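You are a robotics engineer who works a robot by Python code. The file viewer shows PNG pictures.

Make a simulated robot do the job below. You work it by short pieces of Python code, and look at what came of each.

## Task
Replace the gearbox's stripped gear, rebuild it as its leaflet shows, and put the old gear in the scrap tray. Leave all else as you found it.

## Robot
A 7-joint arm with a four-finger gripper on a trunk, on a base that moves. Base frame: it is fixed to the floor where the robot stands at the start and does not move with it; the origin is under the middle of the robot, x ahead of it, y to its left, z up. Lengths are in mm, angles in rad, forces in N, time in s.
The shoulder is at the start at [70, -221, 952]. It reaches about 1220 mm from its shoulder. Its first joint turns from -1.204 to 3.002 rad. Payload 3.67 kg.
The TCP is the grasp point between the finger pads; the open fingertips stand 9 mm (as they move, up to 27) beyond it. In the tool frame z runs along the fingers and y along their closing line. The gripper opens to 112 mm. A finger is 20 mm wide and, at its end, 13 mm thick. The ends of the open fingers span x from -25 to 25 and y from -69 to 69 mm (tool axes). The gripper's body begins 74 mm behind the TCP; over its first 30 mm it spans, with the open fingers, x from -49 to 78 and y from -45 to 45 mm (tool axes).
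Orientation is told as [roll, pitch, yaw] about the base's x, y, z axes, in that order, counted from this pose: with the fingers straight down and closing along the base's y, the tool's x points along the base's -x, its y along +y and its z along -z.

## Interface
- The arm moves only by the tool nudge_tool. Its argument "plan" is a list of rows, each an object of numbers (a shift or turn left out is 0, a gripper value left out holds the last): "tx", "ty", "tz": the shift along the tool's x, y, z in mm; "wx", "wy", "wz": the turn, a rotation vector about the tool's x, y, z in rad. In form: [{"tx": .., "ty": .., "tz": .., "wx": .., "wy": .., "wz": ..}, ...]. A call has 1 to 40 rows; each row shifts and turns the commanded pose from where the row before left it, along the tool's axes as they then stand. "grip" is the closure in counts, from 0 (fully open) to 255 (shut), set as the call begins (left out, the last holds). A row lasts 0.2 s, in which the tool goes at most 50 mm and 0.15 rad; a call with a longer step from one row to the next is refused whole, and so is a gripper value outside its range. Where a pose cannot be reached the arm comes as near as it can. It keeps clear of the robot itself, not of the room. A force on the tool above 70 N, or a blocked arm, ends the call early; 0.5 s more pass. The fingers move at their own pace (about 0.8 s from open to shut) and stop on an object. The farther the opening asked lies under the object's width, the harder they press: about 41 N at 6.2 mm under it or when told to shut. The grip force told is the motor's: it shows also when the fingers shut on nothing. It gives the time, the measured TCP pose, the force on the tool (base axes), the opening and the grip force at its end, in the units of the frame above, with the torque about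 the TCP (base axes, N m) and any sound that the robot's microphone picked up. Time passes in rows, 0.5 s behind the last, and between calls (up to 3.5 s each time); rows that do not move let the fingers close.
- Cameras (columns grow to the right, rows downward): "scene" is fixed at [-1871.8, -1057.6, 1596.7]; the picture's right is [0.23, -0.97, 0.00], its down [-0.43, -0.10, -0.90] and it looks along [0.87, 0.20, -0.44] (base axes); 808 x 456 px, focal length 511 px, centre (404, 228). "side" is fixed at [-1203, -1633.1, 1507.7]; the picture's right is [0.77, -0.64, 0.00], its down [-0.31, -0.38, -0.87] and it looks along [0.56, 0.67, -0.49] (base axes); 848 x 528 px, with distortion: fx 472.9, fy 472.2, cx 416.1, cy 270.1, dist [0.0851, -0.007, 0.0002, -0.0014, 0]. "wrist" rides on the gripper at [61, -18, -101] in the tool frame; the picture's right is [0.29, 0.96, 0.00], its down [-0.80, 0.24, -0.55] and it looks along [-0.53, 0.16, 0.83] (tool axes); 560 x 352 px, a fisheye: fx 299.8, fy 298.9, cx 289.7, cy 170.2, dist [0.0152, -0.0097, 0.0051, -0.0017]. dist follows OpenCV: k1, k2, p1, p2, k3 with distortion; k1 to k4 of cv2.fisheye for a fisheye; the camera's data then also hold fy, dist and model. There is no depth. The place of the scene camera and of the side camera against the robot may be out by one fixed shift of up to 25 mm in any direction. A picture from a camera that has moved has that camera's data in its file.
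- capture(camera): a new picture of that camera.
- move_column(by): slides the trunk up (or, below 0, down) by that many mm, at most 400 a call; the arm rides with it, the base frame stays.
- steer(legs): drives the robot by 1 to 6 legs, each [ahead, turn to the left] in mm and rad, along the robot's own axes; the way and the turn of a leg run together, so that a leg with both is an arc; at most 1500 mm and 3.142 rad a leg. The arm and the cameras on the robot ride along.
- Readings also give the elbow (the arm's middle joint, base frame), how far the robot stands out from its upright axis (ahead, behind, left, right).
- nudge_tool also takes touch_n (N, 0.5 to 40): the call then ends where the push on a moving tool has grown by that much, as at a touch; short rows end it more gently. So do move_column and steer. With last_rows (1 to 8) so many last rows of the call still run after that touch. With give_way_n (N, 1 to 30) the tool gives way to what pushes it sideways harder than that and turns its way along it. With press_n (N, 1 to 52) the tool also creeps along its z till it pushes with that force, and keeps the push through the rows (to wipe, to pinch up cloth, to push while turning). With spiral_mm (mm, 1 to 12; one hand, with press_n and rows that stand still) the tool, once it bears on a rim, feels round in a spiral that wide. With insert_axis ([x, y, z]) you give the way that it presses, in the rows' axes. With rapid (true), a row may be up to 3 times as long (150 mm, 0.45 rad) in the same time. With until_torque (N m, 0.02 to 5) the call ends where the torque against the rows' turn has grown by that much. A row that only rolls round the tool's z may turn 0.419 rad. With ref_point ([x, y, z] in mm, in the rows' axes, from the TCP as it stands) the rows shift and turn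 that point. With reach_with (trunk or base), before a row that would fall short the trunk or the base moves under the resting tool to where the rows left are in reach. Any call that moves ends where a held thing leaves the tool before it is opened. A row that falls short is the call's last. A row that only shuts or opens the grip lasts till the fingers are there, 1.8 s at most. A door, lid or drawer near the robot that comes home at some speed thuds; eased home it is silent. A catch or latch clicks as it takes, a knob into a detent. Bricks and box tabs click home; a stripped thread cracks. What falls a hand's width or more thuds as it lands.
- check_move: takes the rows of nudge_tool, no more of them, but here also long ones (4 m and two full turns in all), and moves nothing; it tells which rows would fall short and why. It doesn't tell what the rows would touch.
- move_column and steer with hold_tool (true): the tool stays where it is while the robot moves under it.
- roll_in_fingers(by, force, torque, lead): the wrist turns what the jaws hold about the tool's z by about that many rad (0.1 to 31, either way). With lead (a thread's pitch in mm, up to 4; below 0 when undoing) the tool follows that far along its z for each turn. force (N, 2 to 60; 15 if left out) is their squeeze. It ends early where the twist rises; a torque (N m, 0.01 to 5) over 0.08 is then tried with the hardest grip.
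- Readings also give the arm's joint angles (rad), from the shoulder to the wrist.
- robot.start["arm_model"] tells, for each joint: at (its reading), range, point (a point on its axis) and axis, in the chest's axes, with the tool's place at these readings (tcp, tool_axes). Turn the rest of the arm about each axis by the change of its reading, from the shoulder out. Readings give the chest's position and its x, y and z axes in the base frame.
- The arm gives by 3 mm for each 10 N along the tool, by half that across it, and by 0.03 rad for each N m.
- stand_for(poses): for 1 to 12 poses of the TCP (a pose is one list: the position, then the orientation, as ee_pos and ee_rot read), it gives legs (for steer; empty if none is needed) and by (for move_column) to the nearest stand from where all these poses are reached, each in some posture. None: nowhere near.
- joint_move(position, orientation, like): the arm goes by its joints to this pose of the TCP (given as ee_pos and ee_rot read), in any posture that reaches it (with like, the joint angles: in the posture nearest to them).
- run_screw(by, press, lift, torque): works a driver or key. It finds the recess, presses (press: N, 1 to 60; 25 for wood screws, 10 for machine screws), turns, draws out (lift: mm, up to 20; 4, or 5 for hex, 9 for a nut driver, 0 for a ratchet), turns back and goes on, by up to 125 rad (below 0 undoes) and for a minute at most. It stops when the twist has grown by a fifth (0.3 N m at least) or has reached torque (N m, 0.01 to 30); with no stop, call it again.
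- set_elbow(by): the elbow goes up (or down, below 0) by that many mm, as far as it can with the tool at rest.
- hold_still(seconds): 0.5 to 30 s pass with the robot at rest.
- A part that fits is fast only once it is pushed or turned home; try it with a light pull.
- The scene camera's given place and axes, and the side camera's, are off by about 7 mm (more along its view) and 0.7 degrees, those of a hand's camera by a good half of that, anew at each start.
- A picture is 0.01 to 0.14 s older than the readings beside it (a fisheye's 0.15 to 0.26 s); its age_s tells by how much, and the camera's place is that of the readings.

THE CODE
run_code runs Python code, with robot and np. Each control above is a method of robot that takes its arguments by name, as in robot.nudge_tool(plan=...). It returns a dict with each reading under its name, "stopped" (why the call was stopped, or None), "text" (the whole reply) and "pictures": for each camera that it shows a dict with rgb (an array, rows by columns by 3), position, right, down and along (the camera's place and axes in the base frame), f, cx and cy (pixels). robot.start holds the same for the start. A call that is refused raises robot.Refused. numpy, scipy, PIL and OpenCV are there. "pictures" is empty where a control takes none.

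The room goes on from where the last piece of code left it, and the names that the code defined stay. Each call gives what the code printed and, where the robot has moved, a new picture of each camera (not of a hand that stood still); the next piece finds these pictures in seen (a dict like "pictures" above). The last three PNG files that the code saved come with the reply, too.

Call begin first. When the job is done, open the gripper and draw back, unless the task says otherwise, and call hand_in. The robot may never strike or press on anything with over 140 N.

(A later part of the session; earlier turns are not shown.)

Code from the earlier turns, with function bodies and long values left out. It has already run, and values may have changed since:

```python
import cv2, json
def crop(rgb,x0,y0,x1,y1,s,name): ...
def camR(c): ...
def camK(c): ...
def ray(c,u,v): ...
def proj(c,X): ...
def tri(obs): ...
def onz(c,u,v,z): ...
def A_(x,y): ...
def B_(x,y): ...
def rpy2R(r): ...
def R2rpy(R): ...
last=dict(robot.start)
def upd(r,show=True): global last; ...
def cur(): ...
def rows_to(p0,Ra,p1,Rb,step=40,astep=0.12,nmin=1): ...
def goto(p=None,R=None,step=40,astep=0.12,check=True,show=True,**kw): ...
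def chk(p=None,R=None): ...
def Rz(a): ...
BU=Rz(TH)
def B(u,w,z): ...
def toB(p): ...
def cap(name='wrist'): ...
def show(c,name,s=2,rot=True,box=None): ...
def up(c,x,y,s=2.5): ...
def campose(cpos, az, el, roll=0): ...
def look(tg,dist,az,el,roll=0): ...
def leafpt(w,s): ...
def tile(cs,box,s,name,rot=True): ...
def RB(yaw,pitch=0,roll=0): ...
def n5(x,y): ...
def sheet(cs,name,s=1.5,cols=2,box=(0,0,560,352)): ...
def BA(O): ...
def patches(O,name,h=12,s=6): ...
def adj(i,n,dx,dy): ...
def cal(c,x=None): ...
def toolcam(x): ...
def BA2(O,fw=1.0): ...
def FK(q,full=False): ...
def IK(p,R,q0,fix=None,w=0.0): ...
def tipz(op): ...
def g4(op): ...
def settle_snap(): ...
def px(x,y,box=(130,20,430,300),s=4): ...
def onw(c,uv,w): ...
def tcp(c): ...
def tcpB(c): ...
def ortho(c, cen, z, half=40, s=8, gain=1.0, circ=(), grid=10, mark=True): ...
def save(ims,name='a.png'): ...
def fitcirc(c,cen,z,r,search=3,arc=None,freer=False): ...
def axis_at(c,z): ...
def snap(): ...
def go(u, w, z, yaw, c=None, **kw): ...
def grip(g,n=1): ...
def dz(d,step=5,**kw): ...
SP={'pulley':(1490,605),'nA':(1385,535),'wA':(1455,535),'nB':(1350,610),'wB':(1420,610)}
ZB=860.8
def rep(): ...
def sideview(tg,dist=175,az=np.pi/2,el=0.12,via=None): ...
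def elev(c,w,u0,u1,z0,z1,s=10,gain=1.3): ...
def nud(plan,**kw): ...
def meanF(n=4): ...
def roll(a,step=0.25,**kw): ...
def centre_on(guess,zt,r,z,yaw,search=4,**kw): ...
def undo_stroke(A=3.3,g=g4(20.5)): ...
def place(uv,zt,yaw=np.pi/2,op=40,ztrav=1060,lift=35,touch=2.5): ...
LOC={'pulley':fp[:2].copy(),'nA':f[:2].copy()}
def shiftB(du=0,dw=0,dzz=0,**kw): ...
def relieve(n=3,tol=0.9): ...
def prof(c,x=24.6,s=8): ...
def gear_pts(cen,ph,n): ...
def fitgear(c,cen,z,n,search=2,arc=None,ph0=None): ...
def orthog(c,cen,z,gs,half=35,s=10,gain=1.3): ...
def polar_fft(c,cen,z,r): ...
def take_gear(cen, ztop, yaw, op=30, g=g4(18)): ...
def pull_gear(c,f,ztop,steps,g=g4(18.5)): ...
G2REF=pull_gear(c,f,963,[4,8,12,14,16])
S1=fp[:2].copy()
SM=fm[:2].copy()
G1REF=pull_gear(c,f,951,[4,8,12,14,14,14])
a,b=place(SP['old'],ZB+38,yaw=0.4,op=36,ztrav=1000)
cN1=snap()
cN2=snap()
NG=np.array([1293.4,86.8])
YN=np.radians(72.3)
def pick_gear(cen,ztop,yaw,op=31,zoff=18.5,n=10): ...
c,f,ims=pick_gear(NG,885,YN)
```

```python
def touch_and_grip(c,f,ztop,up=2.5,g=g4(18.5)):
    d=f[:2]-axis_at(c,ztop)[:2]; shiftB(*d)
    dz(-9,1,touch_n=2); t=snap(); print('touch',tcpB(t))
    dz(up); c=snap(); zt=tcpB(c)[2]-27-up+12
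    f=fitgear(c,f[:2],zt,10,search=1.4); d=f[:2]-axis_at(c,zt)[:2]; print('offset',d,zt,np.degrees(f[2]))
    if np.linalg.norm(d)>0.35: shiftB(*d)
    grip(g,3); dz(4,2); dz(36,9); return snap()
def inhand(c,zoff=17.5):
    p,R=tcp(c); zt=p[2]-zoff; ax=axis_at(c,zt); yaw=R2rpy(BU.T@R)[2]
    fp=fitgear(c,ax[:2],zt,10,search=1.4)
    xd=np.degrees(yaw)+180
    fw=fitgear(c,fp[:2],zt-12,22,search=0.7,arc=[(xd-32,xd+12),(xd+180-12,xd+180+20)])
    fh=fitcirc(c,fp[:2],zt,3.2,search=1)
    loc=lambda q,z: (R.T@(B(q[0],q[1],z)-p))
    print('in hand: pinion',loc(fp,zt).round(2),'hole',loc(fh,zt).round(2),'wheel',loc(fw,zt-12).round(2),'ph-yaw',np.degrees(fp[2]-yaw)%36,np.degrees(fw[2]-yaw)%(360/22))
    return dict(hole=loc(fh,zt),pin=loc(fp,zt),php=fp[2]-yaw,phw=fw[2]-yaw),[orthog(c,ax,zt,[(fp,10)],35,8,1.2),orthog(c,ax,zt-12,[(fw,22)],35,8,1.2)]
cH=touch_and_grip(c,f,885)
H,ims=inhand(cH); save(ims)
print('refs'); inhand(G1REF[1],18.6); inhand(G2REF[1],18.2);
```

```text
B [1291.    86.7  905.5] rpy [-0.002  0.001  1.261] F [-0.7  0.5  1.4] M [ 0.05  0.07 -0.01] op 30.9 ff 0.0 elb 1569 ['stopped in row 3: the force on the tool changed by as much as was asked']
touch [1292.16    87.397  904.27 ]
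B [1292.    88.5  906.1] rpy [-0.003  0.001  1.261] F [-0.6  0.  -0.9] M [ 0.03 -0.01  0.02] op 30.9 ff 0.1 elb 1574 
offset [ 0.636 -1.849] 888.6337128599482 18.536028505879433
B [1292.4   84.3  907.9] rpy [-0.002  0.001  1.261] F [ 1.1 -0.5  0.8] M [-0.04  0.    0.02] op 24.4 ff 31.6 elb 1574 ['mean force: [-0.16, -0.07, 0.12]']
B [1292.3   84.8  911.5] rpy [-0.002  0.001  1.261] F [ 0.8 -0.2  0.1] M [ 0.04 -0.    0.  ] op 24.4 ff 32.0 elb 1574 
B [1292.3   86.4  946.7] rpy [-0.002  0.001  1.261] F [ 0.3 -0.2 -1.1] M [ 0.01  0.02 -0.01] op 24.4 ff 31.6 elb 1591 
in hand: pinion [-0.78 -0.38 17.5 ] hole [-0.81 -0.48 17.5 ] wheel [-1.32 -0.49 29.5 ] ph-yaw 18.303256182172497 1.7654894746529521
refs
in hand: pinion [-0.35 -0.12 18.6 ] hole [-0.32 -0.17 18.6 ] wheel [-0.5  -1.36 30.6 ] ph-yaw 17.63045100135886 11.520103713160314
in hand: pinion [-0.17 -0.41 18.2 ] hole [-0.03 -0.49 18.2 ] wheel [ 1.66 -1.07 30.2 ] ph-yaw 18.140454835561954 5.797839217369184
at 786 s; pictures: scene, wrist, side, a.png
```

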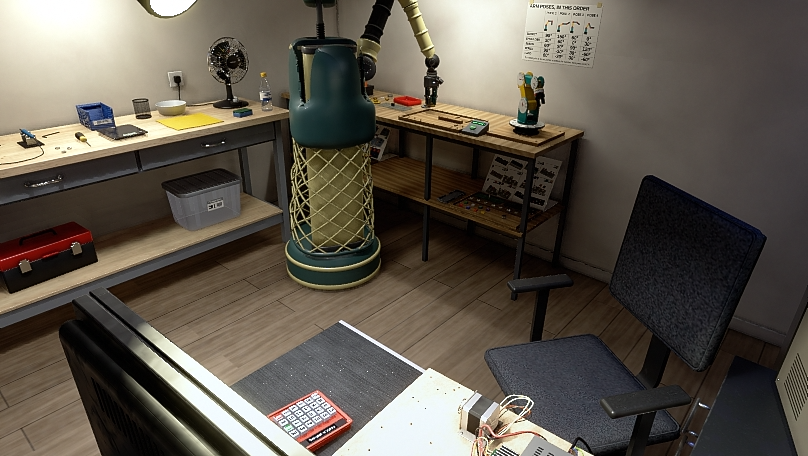

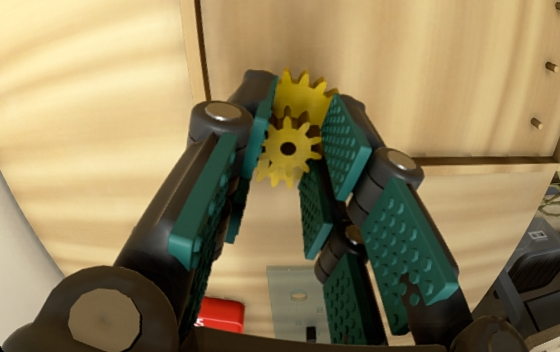

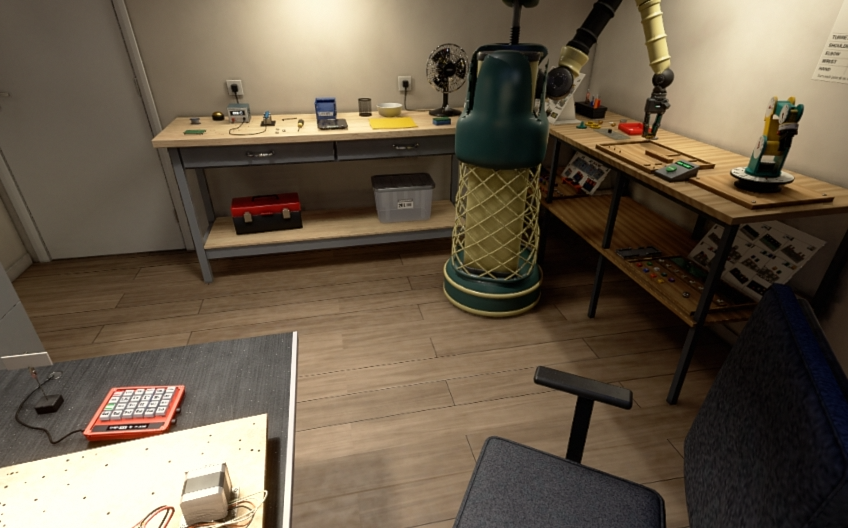

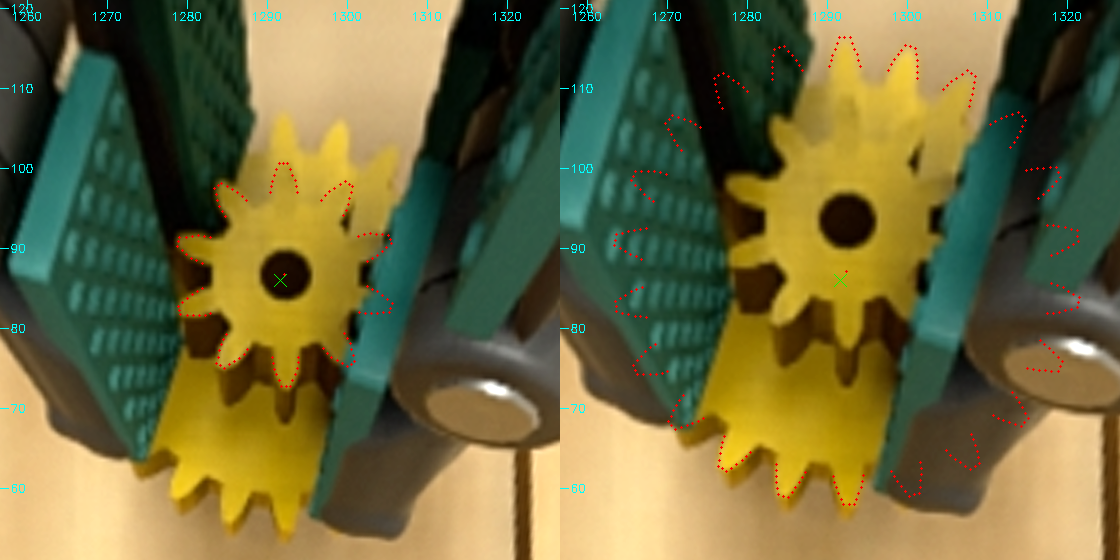

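```python
def relpose(cur_,ref,feats,half=5.5,srch=5,s=6,verbose=True):
    # shift d of the scene (bench axes) as seen in cur_, against ref: x_cur = x_ref + d
    A=[];b=[];ims=[]
    o=toB(cal(cur_)['position'])
    for (u,w,z) in feats:
        T=ortho(ref,(u,w),z,half,s,grid=0,mark=False); I=ortho(cur_,(u,w),z,half+srch,s,grid=0,mark=False)
        m=cv2.matchTemplate(I,T,cv2.TM_CCOEFF_NORMED); _,mx,_,(x,y)=cv2.minMaxLoc(m)
        def sub(a,b_,c_): return 0 if (a-2*b_+c_)==0 else .5*(a-c_)/(a-2*b_+c_)
        xs=x+(sub(m[y,x-1],m[y,x],m[y,x+1]) if 0<x<m.shape[1]-1 else 0); ys=y+(sub(m[y-1,x],m[y,x],m[y+1,x]) if 0<y<m.shape[0]-1 else 0)
        du,dw=xs/s-srch,-(ys/s-srch); k=(np.array([u,w])-o[:2])/(o[2]-z)
        if verbose: print('  feat',(round(u),round(w),z),round(du,2),round(dw,2),'ncc',round(mx,2))
        if mx>0.6: A+=[[1,0,k[0]],[0,1,k[1]]]; b+=[du,dw]
        ims.append(np.vstack([ortho(ref,(u,w),z,half+srch,8,1.3,grid=0,mark=False),ortho(cur_,(u,w),z,half+srch,8,1.3,grid=0,mark=False)]))
    A.append([0,0,0.2]); b.append(0)
    d=np.linalg.lstsq(np.array(A),np.array(b),rcond=None)[0]
    if verbose: print('  d',d.round(2),'res',(np.array(A)@d-b).round(2))
    return d,ims
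def holepos(c,h): p,R=tcp(c); return toB(p+R@h)
go(1330,200,1010,0.9,step=25,show=False); go(1400,520,1070,0.9,step=30,show=False)
Y1n=np.radians(42.7)
go(1378,800,1070,Y1n,step=30,show=False); go(1378,852,1050,Y1n,step=15,show=False); go(1378,852.5,1036,Y1n,step=5)
c=snap(); print(tcpB(c),c['q'])
F1=[(1402.3,820.7,989),(1402.3,820.7,943),(1416,921,1002),(1416,921,980.5)]
d,ims=relpose(c,G1REF[1],F1); save(ims)
print('ref hole',holepos(G1REF[1],[-.33,-.15,38]),'now',holepos(c,[-.8,-.45,37.5]))
sheet([G1REF[1],c],'b.png',3,2,(160,0,440,260))
```

```text
B [1380.3  848.9 1037.8] rpy [-0.     0.004  0.746] F [-0.2 -0.3  0.6] M [-0.    0.01 -0.04] op 24.4 ff 30.9 elb 1430 
[1378.908  849.282 1037.131] [2.192, -0.225, -0.728, 1.375, 0.768, -1.162, -0.346]
  feat (1402, 821, 989) -0.94 -0.73 ncc 0.92
  feat (1402, 821, 943) -0.77 -0.62 ncc 0.98
  feat (1416, 921, 1002) -5.0 5.0 ncc 0.41
  feat (1416, 921, 980.5) 0.02 0.46 ncc 0.79
  d [-1.15 -0.87  1.54] res [ 0.39  0.11  0.07 -0.07 -0.46 -0.04  0.31]
ref hole [1379.125  853.08   998.349] now [1379.729  849.383  999.629]
at 796 s; pictures: scene, wrist, side, a.png, b.png
```

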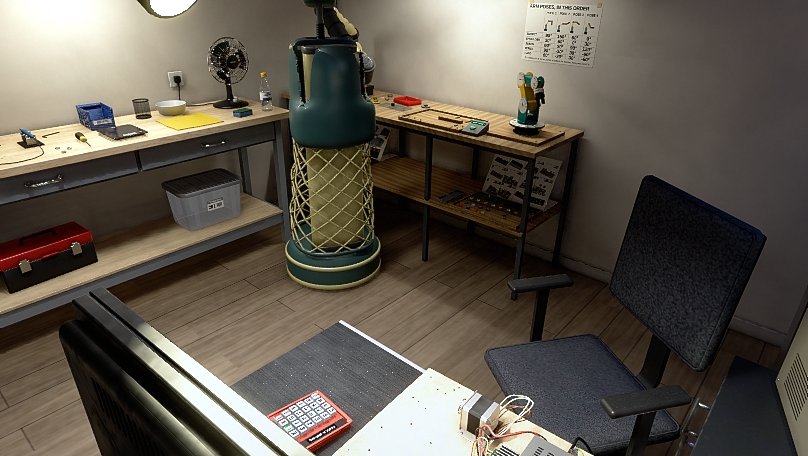

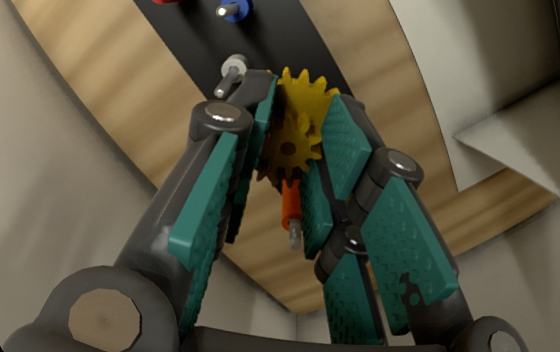

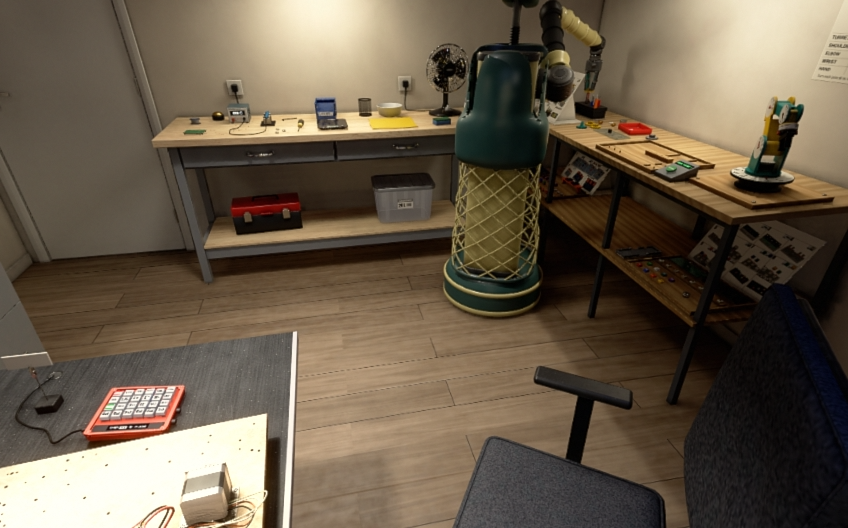

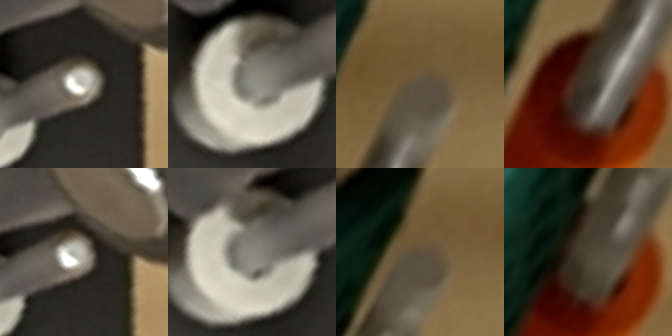

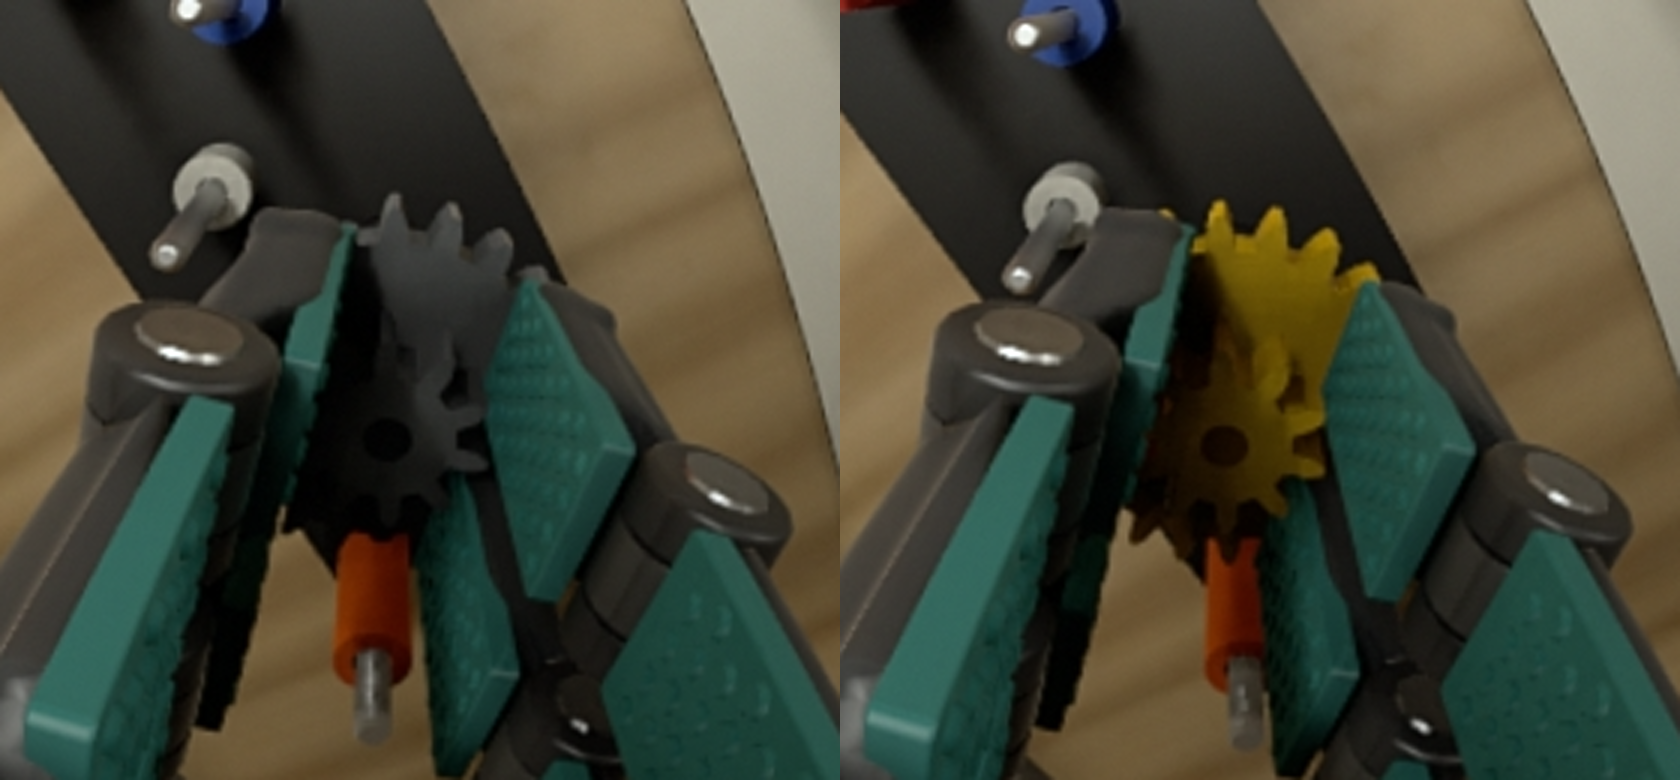

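```python
def servo(ref,href,hnow,feats,zgoal=None,n=4,tol=0.3,yaw=None):
    for i in range(n):
        c=snap(); d,ims=relpose(c,ref,feats,verbose=(i==0))
        e=(holepos(ref,href)+d-holepos(c,hnow)); rpy=R2rpy(BU.T@tcp(c)[1])
        print('err',e.round(2),'d',d.round(2),'tcp',tcpB(c).round(1),'rpy',rpy.round(3))
        if np.hypot(*e[:2])<tol: break
        shiftB(e[0],e[1],0)
    return c,ims
F1=[(1402.3,820.7,989),(1402.3,820.7,943),(1379,789.5,989)]
c,ims=servo(G1REF[1],[-.33,-.15,38],[-.8,-.45,37.5],F1); save(ims); print(c['q'],toB(last['elbow']))
```

```text
feat (1402, 821, 989) -0.96 -0.78 ncc 0.92
  feat (1402, 821, 943) -0.81 -0.65 ncc 0.99
  feat (1379, 790, 989) -1.12 -1.01 ncc 0.76
  d [-1.14 -0.85  0.58] res [ 0.05  0.02 -0.16 -0.13  0.11  0.11  0.12]
err [-1.67  2.89 -0.8 ] d [-1.14 -0.85  0.58] tcp [1378.8  849.2 1037.2] rpy [-0.001  0.003  0.744]
err [-0.53  0.4  -1.12] d [-1.9  -0.38  0.28] tcp [1377.   852.2 1037.3] rpy [0.    0.003 0.743]
err [ 0.05  0.12 -0.81] d [-1.92 -0.42  0.48] tcp [1376.4  852.4 1037.2] rpy [0.    0.003 0.743]
[2.194, -0.227, -0.726, 1.372, 0.766, -1.164, -0.34] [ 971.509  650.832 1424.1  ]
at 800 s; pictures: scene, wrist, side, a.png
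```

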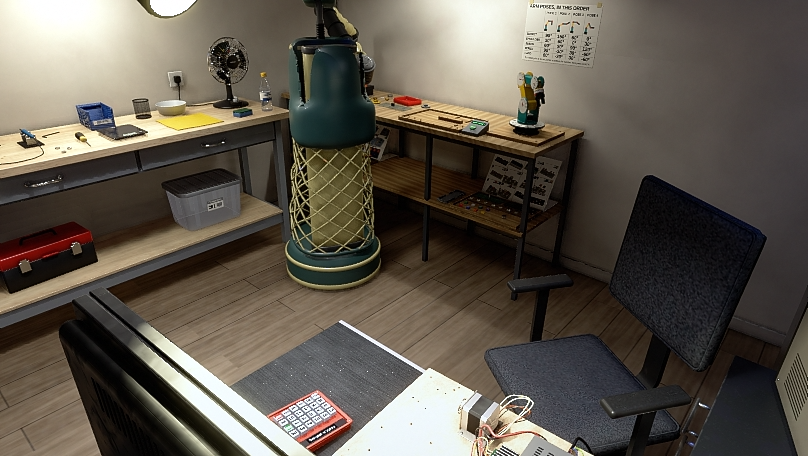

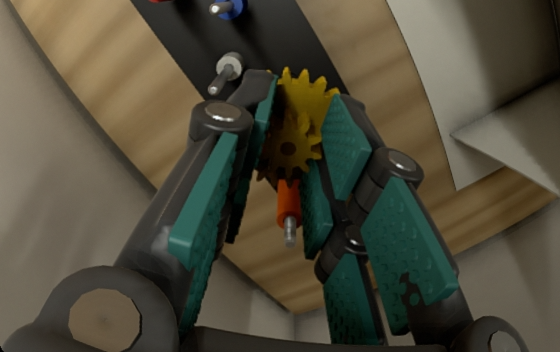

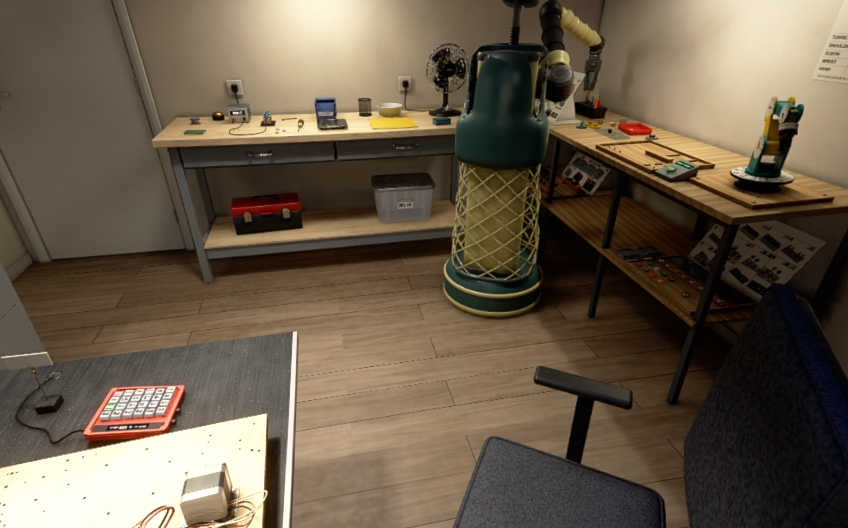

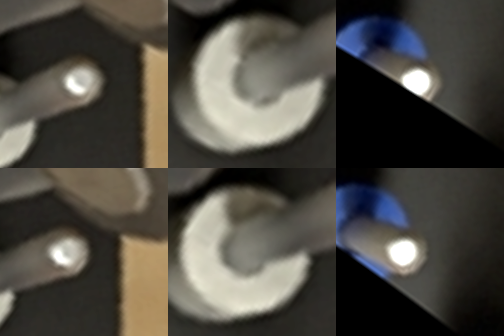

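```python
dz(-16,1,touch_n=2.5); c=snap(); print(tcpB(c))
if not last['stopped'] and tcpB(c)[2]<1023:
    relieve(); 
    for d in (12,14,12):
        dz(-d,1.5,touch_n=3)
        if last['stopped']: break
        relieve(2)
    c=snap(); print(tcpB(c))
sheet([c],'a.png',3,1,(160,0,440,300))
```

```text
B [1378.5  853.4 1020.5] rpy [-0.     0.004  0.744] F [ 0.  -0.2 -1.1] M [ 0.03 -0.01  0.  ] op 24.4 ff 31.4 elb 1417 
[1378.105  853.663 1020.275]
relieve 0 [ 0.2 -0.  -0.6]
B [1377.5  853.1 1008.5] rpy [-0.002  0.004  0.746] F [-0.6 -0.2 -0.5] M [-0.01 -0.02  0.01] op 24.4 ff 31.2 elb 1417 
relieve 0 [ 0.1  0.1 -0.4]
B [1377.5  852.1  994.2] rpy [-0.002  0.004  0.744] F [ 0.1 -0.6  0.4] M [-0.03 -0.04  0.01] op 24.4 ff 31.9 elb 1408 
relieve 1 [-0.5 -0.4 -0.1]
B [1375.6  851.5  983. ] rpy [-0.     0.004  0.746] F [ 0.2 -0.8 -0.9] M [-0.03 -0.01 -0.03] op 24.4 ff 31.1 elb 1404 
relieve 0 [-0.  -0.  -0.2]
[1375.848  852.542  982.896]
at 817 s; pictures: scene, wrist, side, a.png
```

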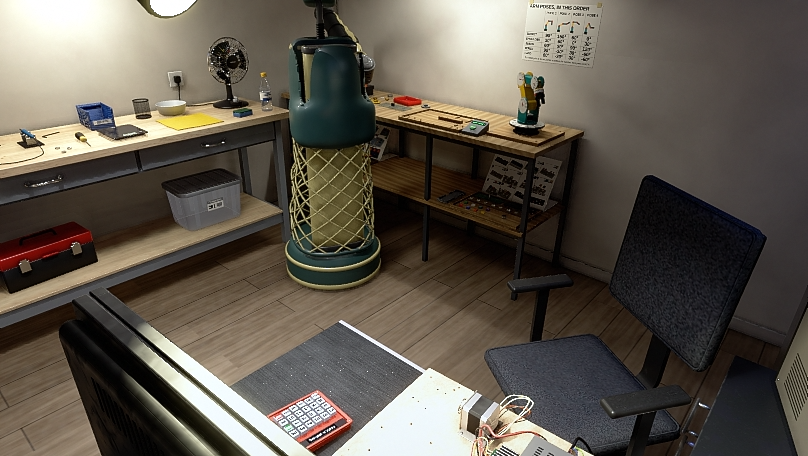

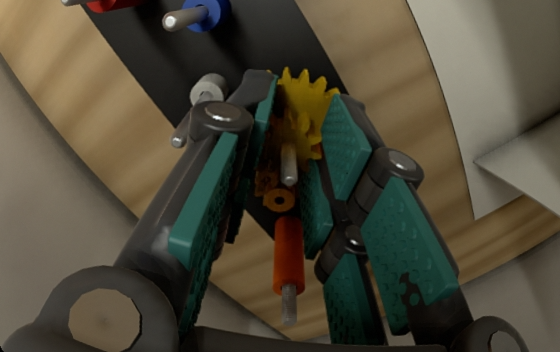

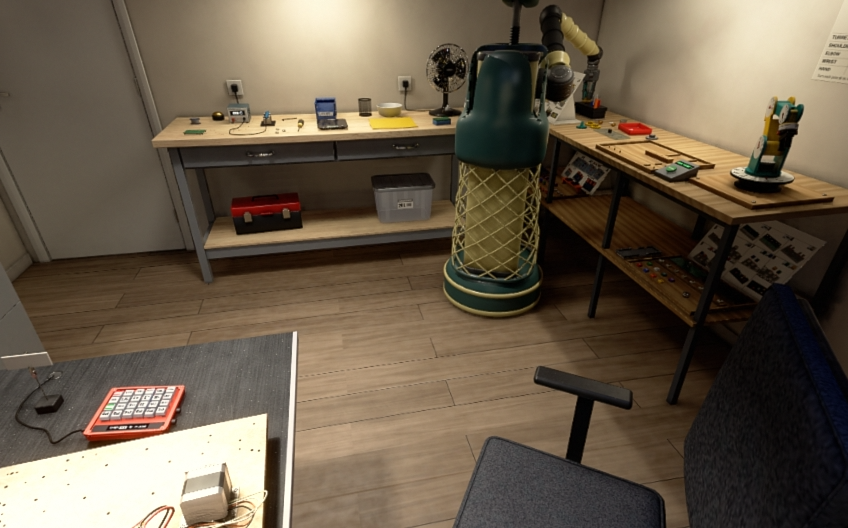

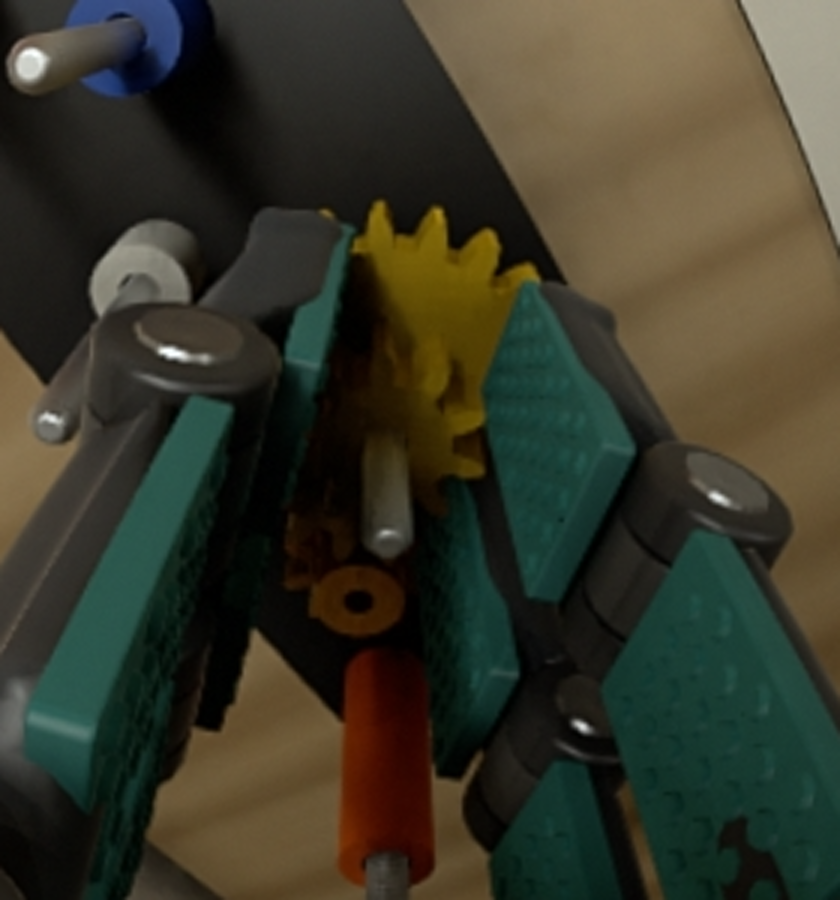

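```python
dz(-18,1,touch_n=2.5); c=snap(); print(tcpB(c))
d,ims=relpose(c,G1REF[0],[(1379,789.5,989),(1379,789.5,955),(1402.3,820.7,989),(1401.3,885,951),(1416,921,980.5)]); print('rel. height of hand to ref', tcpB(c)[2]-d[2]-tcpB(G1REF[0])[2])
sheet([G1REF[0],c],'a.png',3,2,(160,0,440,300))
```

```text
B [1376.3  852.   970.6] rpy [0.    0.003 0.746] F [0.4 1.  1.6] M [-0.03 -0.04  0.  ] op 24.4 ff 31.3 elb 1402 ['stopped in row 15: the force on the tool changed by as much as was asked']
[1377.058  853.048  969.836]
  feat (1379, 790, 989) 0.67 0.48 ncc 0.98
  feat (1379, 790, 955) -1.29 -1.46 ncc 0.62
  feat (1402, 821, 989) 0.53 0.33 ncc 0.97
  feat (1401, 885, 951) 0.73 -0.04 ncc 0.97
  feat (1416, 921, 980.5) 0.68 -0.23 ncc 0.98
  d [ 0.08 -0.32  0.32] res [-0.45 -0.87  1.47  1.09 -0.2  -0.57 -0.5  -0.04 -0.32  0.39  0.06]
rel. height of hand to ref -0.16600614748142561
at 822 s; pictures: scene, wrist, side, a.png
```

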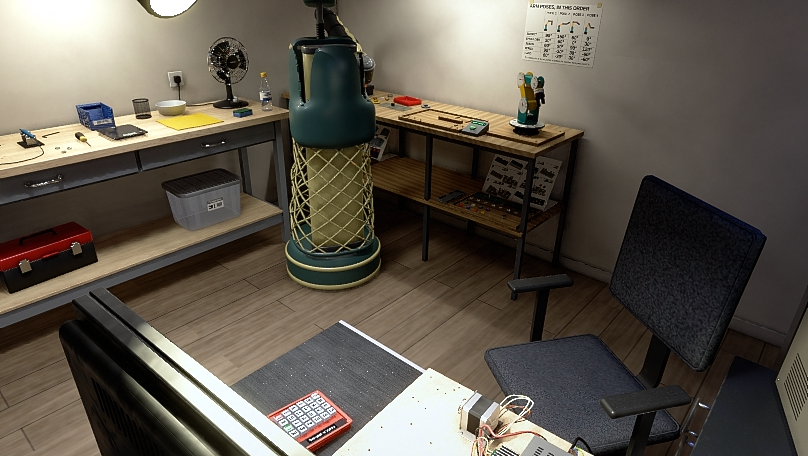

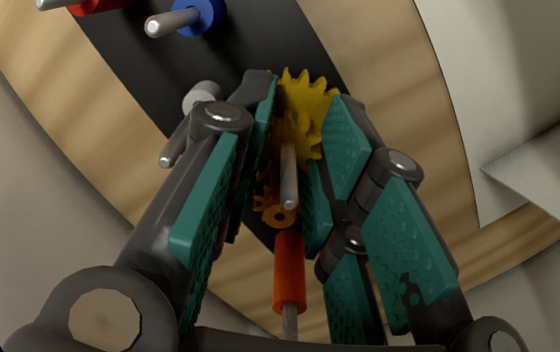

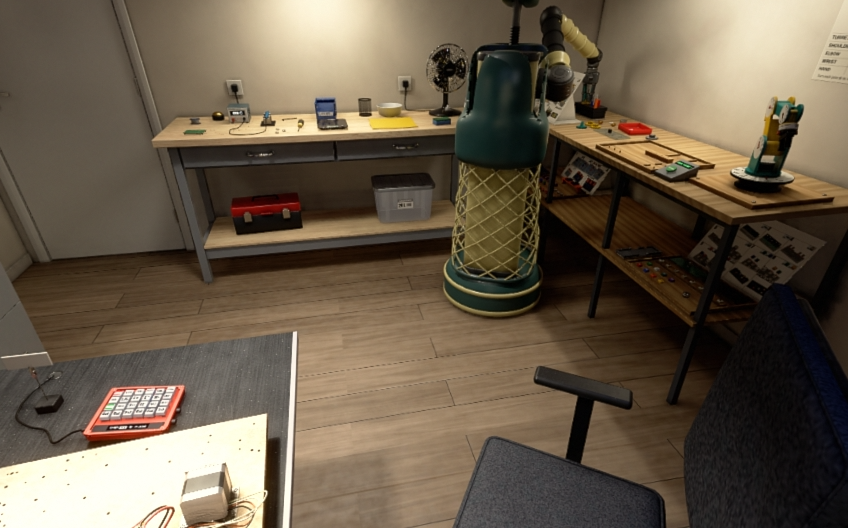

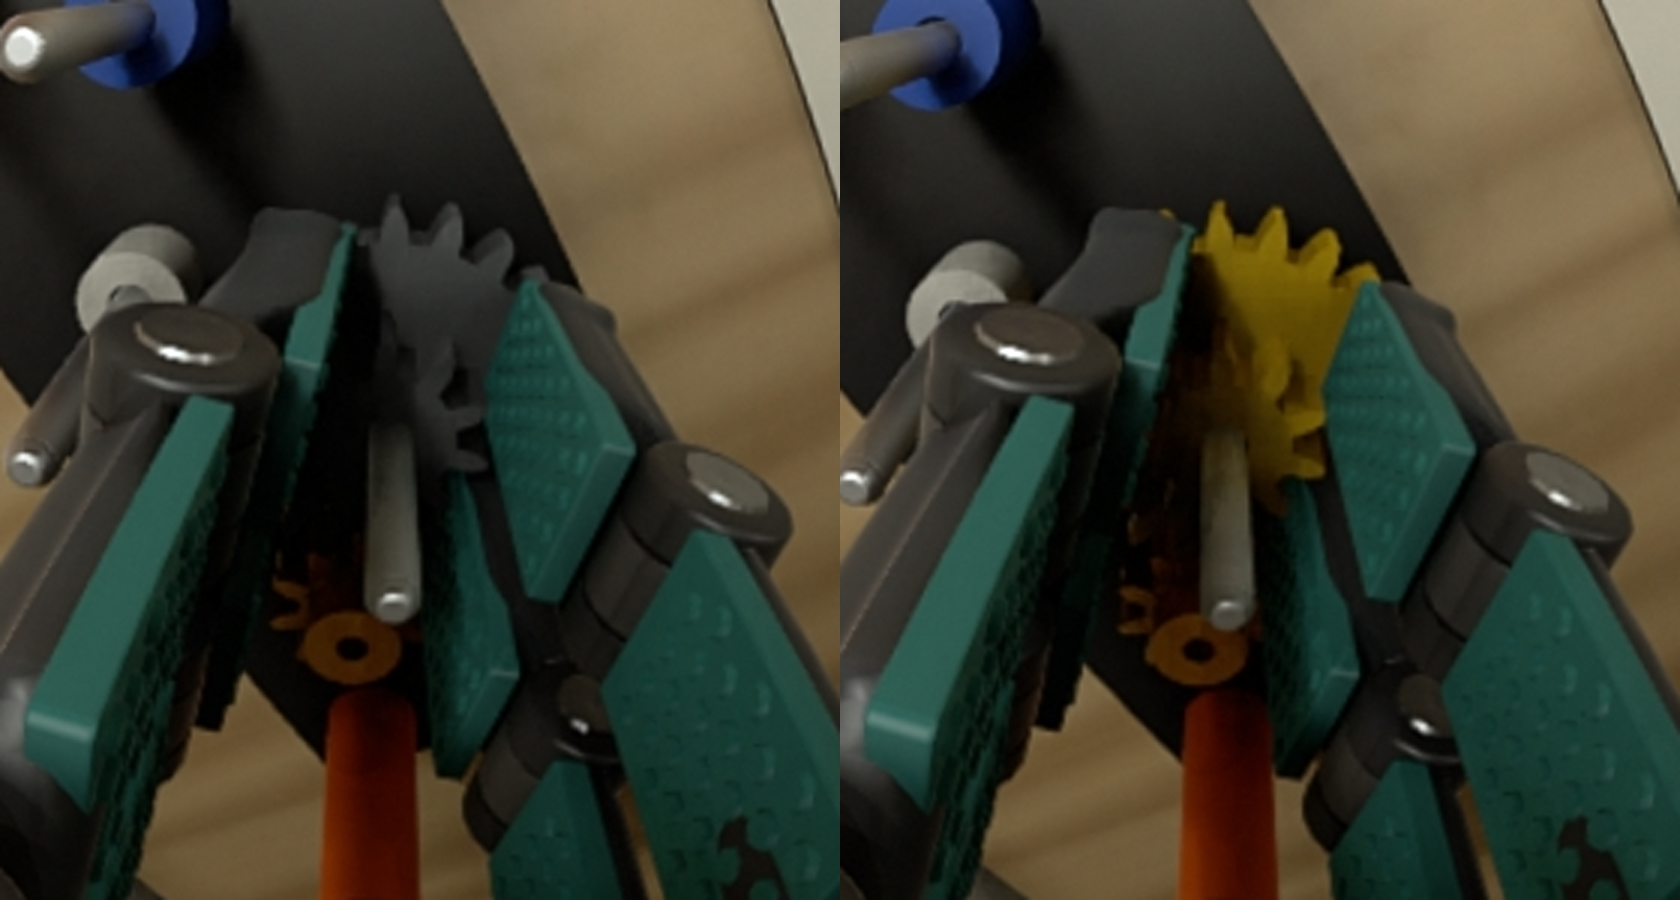

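```python
def clearance():
    p,R,pts=FK(last['joint angles'],True); pts=np.vstack([pts,p]); pts=pts@BU
    Lp=np.array([[1082+138*s,w,865+270*s] for s in np.linspace(0,1,15) for w in np.linspace(655,1085,22)])
    seg=np.vstack([pts[i]+(pts[i+1]-pts[i])*t for i in range(1,7) for t in np.linspace(0,1,12)])
    return int(np.min(np.linalg.norm(seg[:,None]-Lp[None],axis=2)))
nud([{}]*2,grip=g4(28.5)); dz(15,2,touch_n=3); dz(50,8,touch_n=4)
go(1385,850,1040,np.pi/2,grip=0,show=False); go(1385,850,1025,np.pi/2); c=snap(); print(clearance(),c['q'])
fp=fitgear(c,S1,951,10); fw=fitgear(c,S1,939.5,22); fm=fitgear(c,SM,942,10); print(fp[:2],np.degrees(fp[2]),fw[:2],np.degrees(fw[2]),fm[:2],np.degrees(fm[2]))
cM2=c; N1PH=(fp.copy(),fw.copy())
save([orthog(c,S1+[8,8],951,[(fp,10)],42,10,1.3),orthog(c,S1+[8,8],940.5,[(fw,22),(fm,10)],42,10,1.3)])
```

```text
B [1377.   852.5  984. ] rpy [-0.     0.004  0.746] F [ 0.2  0.5 -0.2] M [ 0.01 -0.02  0.05] op 28.1 ff 0.1 elb 1405 
B [1377.8  852.3 1035.7] rpy [0.    0.003 0.746] F [-0.   0.2  0.1] M [-0.02 -0.   -0.02] op 28.1 ff 0.0 elb 1429 
B [1384.   849.  1026.6] rpy [-0.002  0.     1.569] F [-0.1  0.6 -0.7] M [ 0.04 -0.03 -0.03] op 111.6 ff 0.1 elb 1452 
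163 [2.251, -0.119, -0.555, 1.37, 0.571, -1.063, -1.061]
[1377.271  852.937] 24.83257896914532 [1377.291  853.012] 11.579335609069982 [1400.813  883.966] 19.19026584048506
at 830 s; pictures: scene, wrist, side, a.png
```

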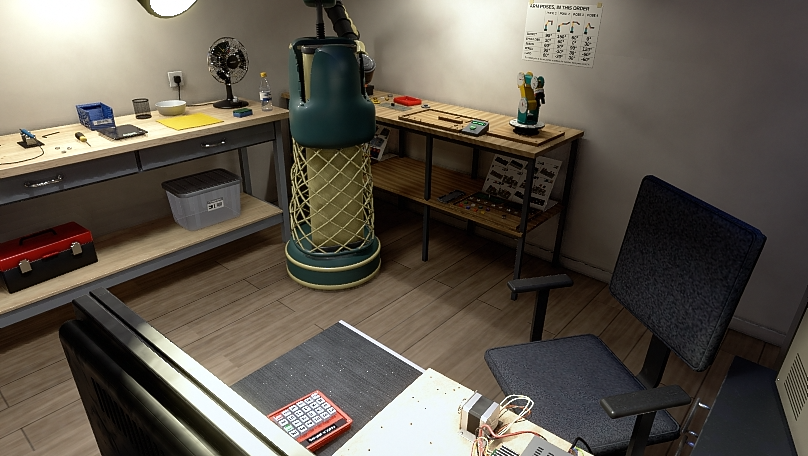

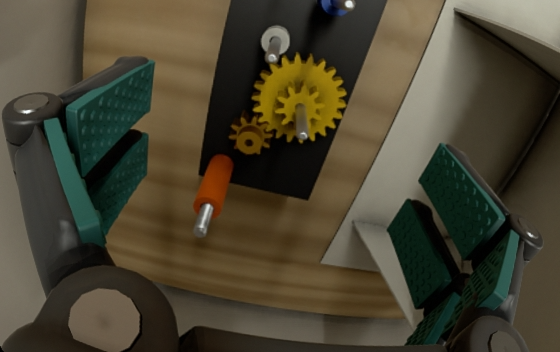

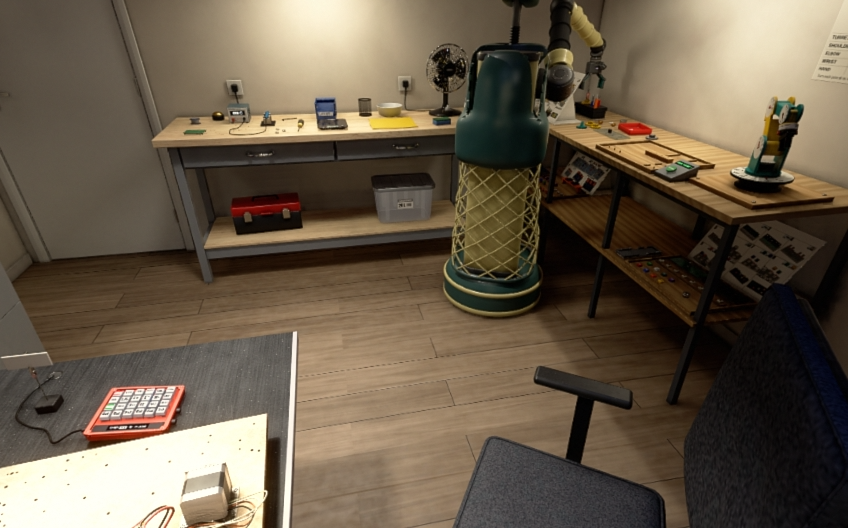

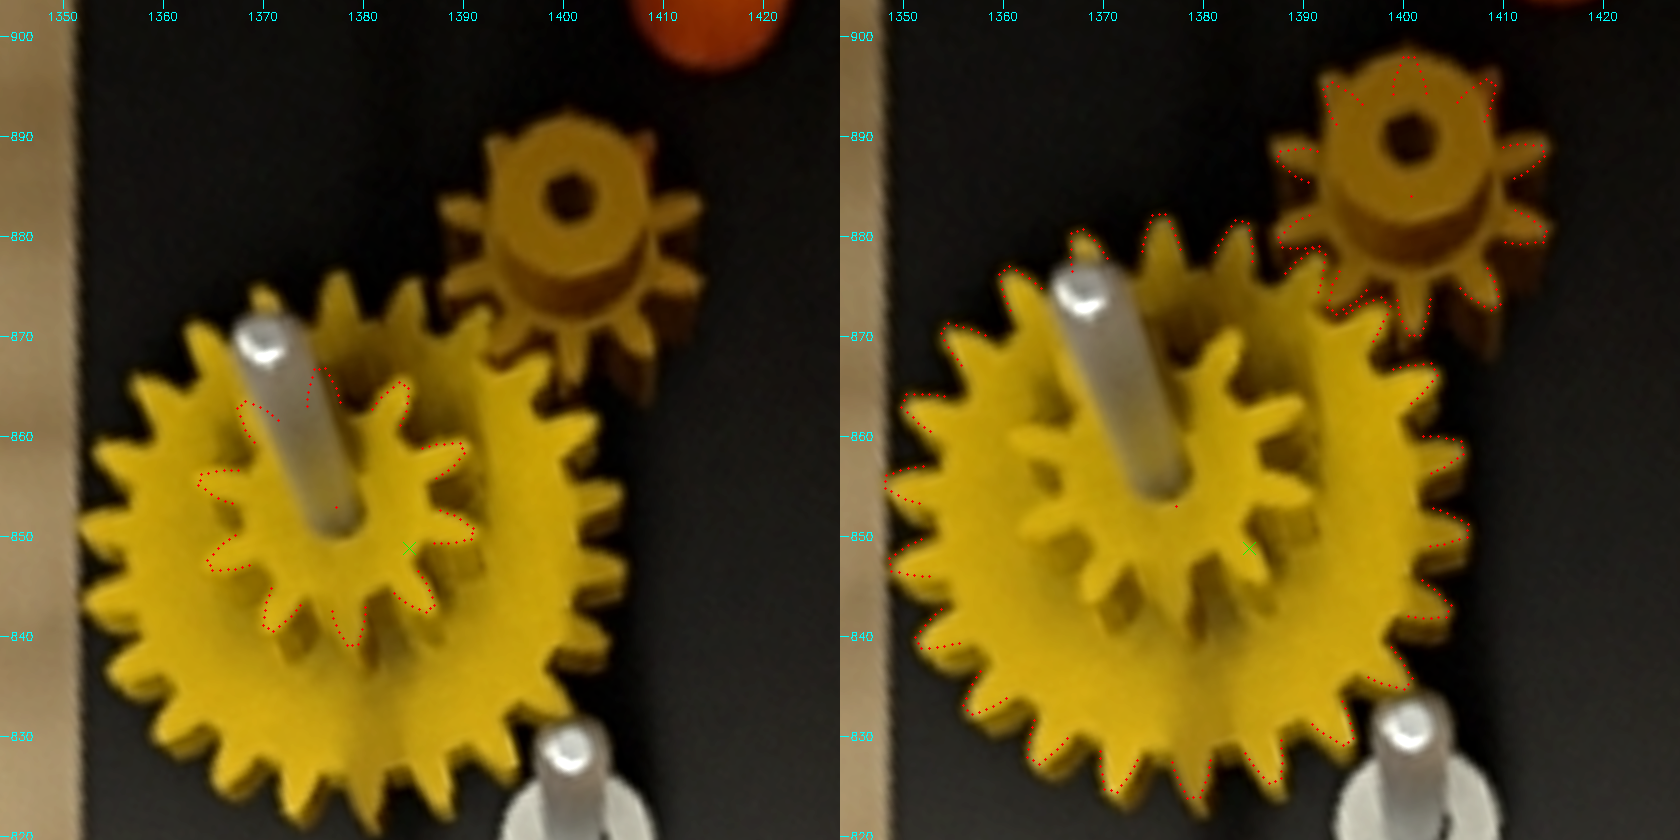

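```python
def mesh_phase(cen_w,cen_p,ph_p):
    b=np.arctan2(cen_p[1]-cen_w[1],cen_p[0]-cen_w[0]); T=2*np.pi/10
    off=(ph_p-(b+np.pi)+T/2)%T-T/2
    return (b-off*10/22+np.pi/22)%(2*np.pi/22)
S1=np.array([1377.7,852.7]); S2=np.array([1402.3,820.7]); S3=np.array([1378.3,788.0]); S4=np.array([1402.7,756.3])
PH2=mesh_phase(S2,S1,N1PH[0][2]); print(np.degrees(PH2))
go(1385,850,1070,np.pi/2,show=False); go(1370,600,1060,np.pi/2,show=False); print(clearance())
go(*LOC['g2'][:2],1000,np.pi/2,step=25,show=False); print(clearance(),last['joint angles'],toB(last['elbow']))
c,f,ims=pick_gear(LOC['g2'][:2],ZB+20,np.pi/2); print(clearance())
cH=touch_and_grip(c,f,ZB+20); H,ims2=inhand(cH); save(ims[1:]+ims2)
```

```text
2.423419924829029
163
82 [2.567, -0.122, -0.545, 2.079, 0.611, -0.702, -1.381] [ 959.861  518.573 1571.   ]
fit [1281.513  599.759] 35.833494670317776 [1279.923  601.168  930.584]
B [1282.4  599.1  899.3] rpy [ 0.007 -0.002  1.569] F [0.7 0.  0.1] M [ 0.01  0.08 -0.03] op 30.7 ff 0.1 elb 1528 
fit [1281.933  599.468] 35.86703366745807 [1281.894  599.833  898.847] [1281.794  599.886  880.8  ]
77
B [1282.   600.4  895.5] rpy [ 0.005 -0.002  1.569] F [ 0.6 -0.6  1. ] M [ 0.01 -0.02  0.01] op 30.7 ff 0.1 elb 1527 ['stopped in row 7: the force on the tool changed by as much as was asked']
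touch [1281.649  599.414  894.915]
B [1282.9  599.5  898.7] rpy [ 0.005 -0.002  1.569] F [-0.4  0.   0.8] M [ 0.    0.01 -0.04] op 30.7 ff 0.0 elb 1526 
offset [-0.619  0.935] 880.3142285799521 35.675358353480966
B [1282.3  601.3  897.7] rpy [ 0.006 -0.002  1.57 ] F [-1.   0.1  0.7] M [-0.02  0.02 -0.02] op 23.9 ff 31.3 elb 1529 ['mean force: [0.01, -0.02, 0.7]']
B [1281.4  601.2  904.1] rpy [ 0.004 -0.001  1.57 ] F [-0.3  1.1 -0.3] M [-0.01 -0.02 -0.04] op 23.9 ff 31.6 elb 1527 
B [1281.7  600.8  937.6] rpy [ 0.004 -0.001  1.57 ] F [-0.4  0.3 -0.5] M [-0.02 -0.02  0.  ] op 23.9 ff 30.5 elb 1547 
in hand: pinion [-0.23 -0.4  17.5 ] hole [-0.2  -0.48 17.5 ] wheel [-0.54 -0.5  29.5 ] ph-yaw 17.785747013960652 4.730255004838558
at 850 s; pictures: scene, wrist, side, a.png
```

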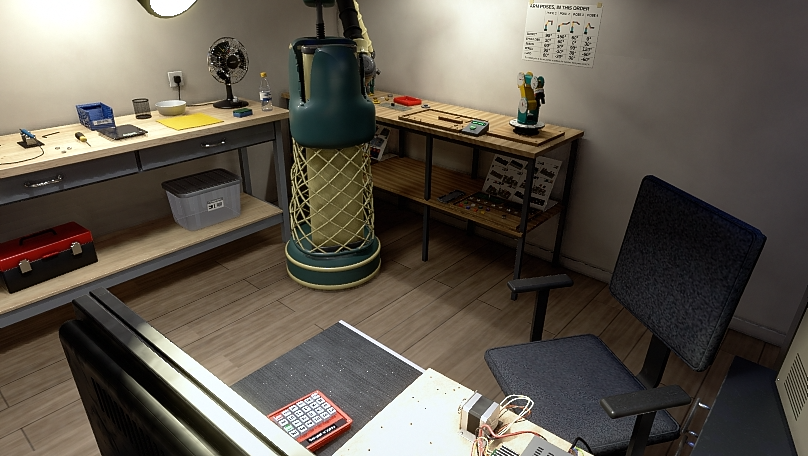

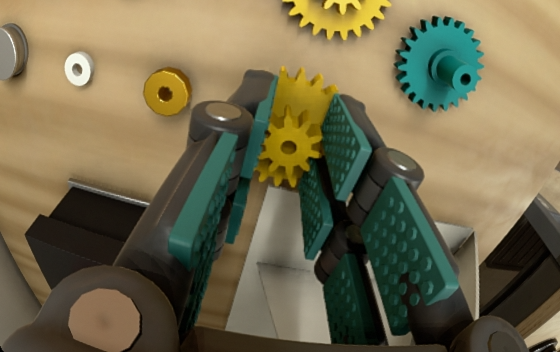

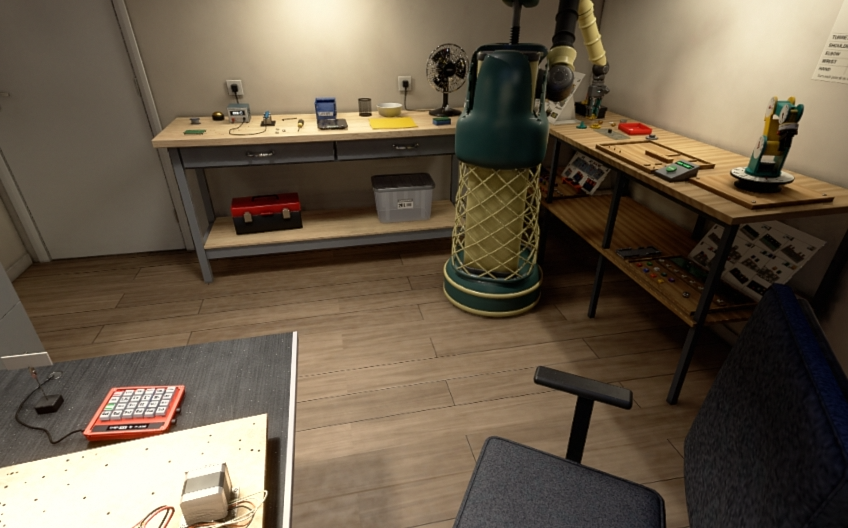

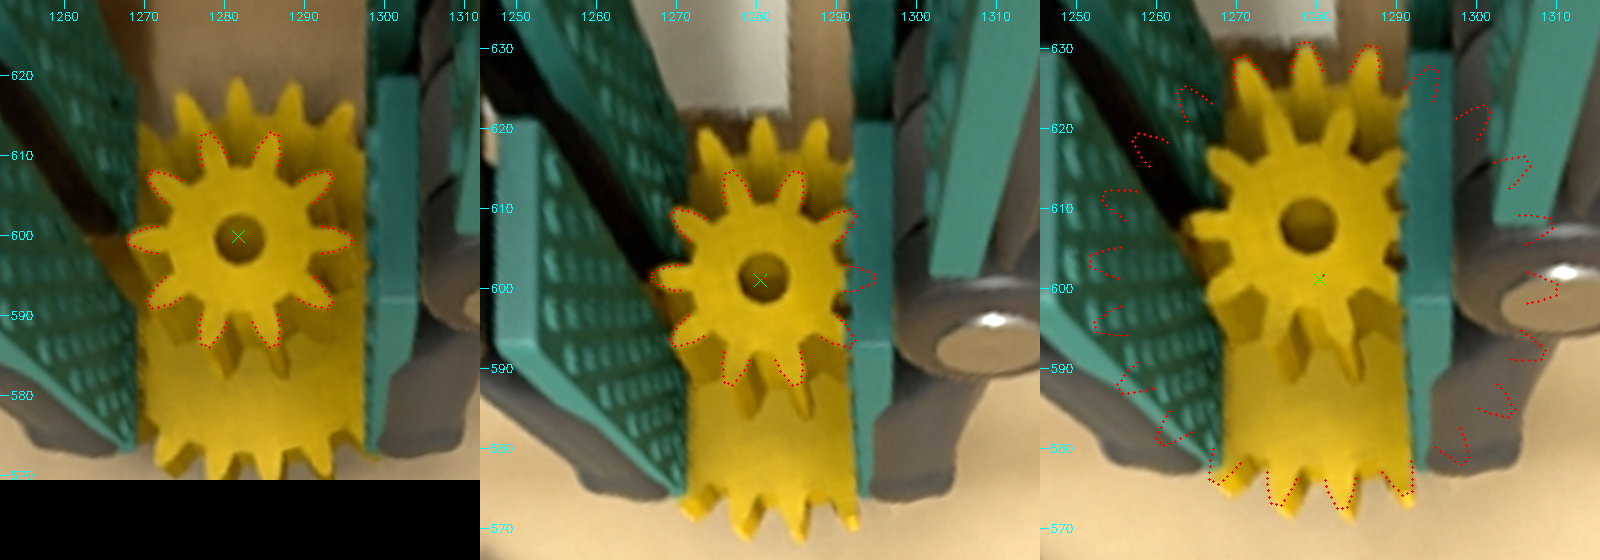

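```python
Y2n=(PH2-H['phw']-np.radians(22))%(2*np.pi/22)+np.radians(22); print(np.degrees(Y2n))
go(1310,590,1000,np.pi/2,step=25,show=False); go(1390,620,1070,1.2,step=25,show=False); print(clearance())
go(1402,790,1065,Y2n,step=30,show=False); go(*S2,1048,Y2n,step=10,show=False); go(*S2,1036,Y2n,step=5,show=False); print(clearance())
F2=[(1378.3,788,989),(1378.3,788,955),(1402.7,756.3,966.7),(1402.7,756.3,989)]
c,ims=servo(G2REF[1],[-.1,-.45,38],[H['hole'][0],H['hole'][1],37.5],F2); save(ims)
sheet([G2REF[1],c],'b.png',3,2,(160,0,440,260))
```

```text
30.420437647263185
174
182
  feat (1378, 788, 989) -1.39 0.76 ncc 0.99
  feat (1378, 788, 955) -1.39 0.58 ncc 0.99
  feat (1403, 756, 966.7) -1.41 0.63 ncc 0.99
  feat (1403, 756, 989) -1.4 0.73 ncc 0.99
  d [-1.39  0.67 -0.05] res [-0.   -0.09 -0.    0.09  0.01  0.05 -0.   -0.05 -0.01]
err [-0.11 -1.09  0.19] d [-1.39  0.67 -0.05] tcp [1401.5  821.4 1035.1] rpy [ 0.005 -0.002  0.528]
err [-0.07  1.02  0.2 ] d [-0.96  1.73  0.1 ] tcp [1401.9  820.3 1035.2] rpy [ 0.006 -0.002  0.53 ]
err [-0.23  0.16  0.06] d [-2.26  0.3   0.43] tcp [1400.8  819.7 1035.7] rpy [ 0.006 -0.001  0.528]
at 860 s; pictures: scene, wrist, side, a.png, b.png
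```

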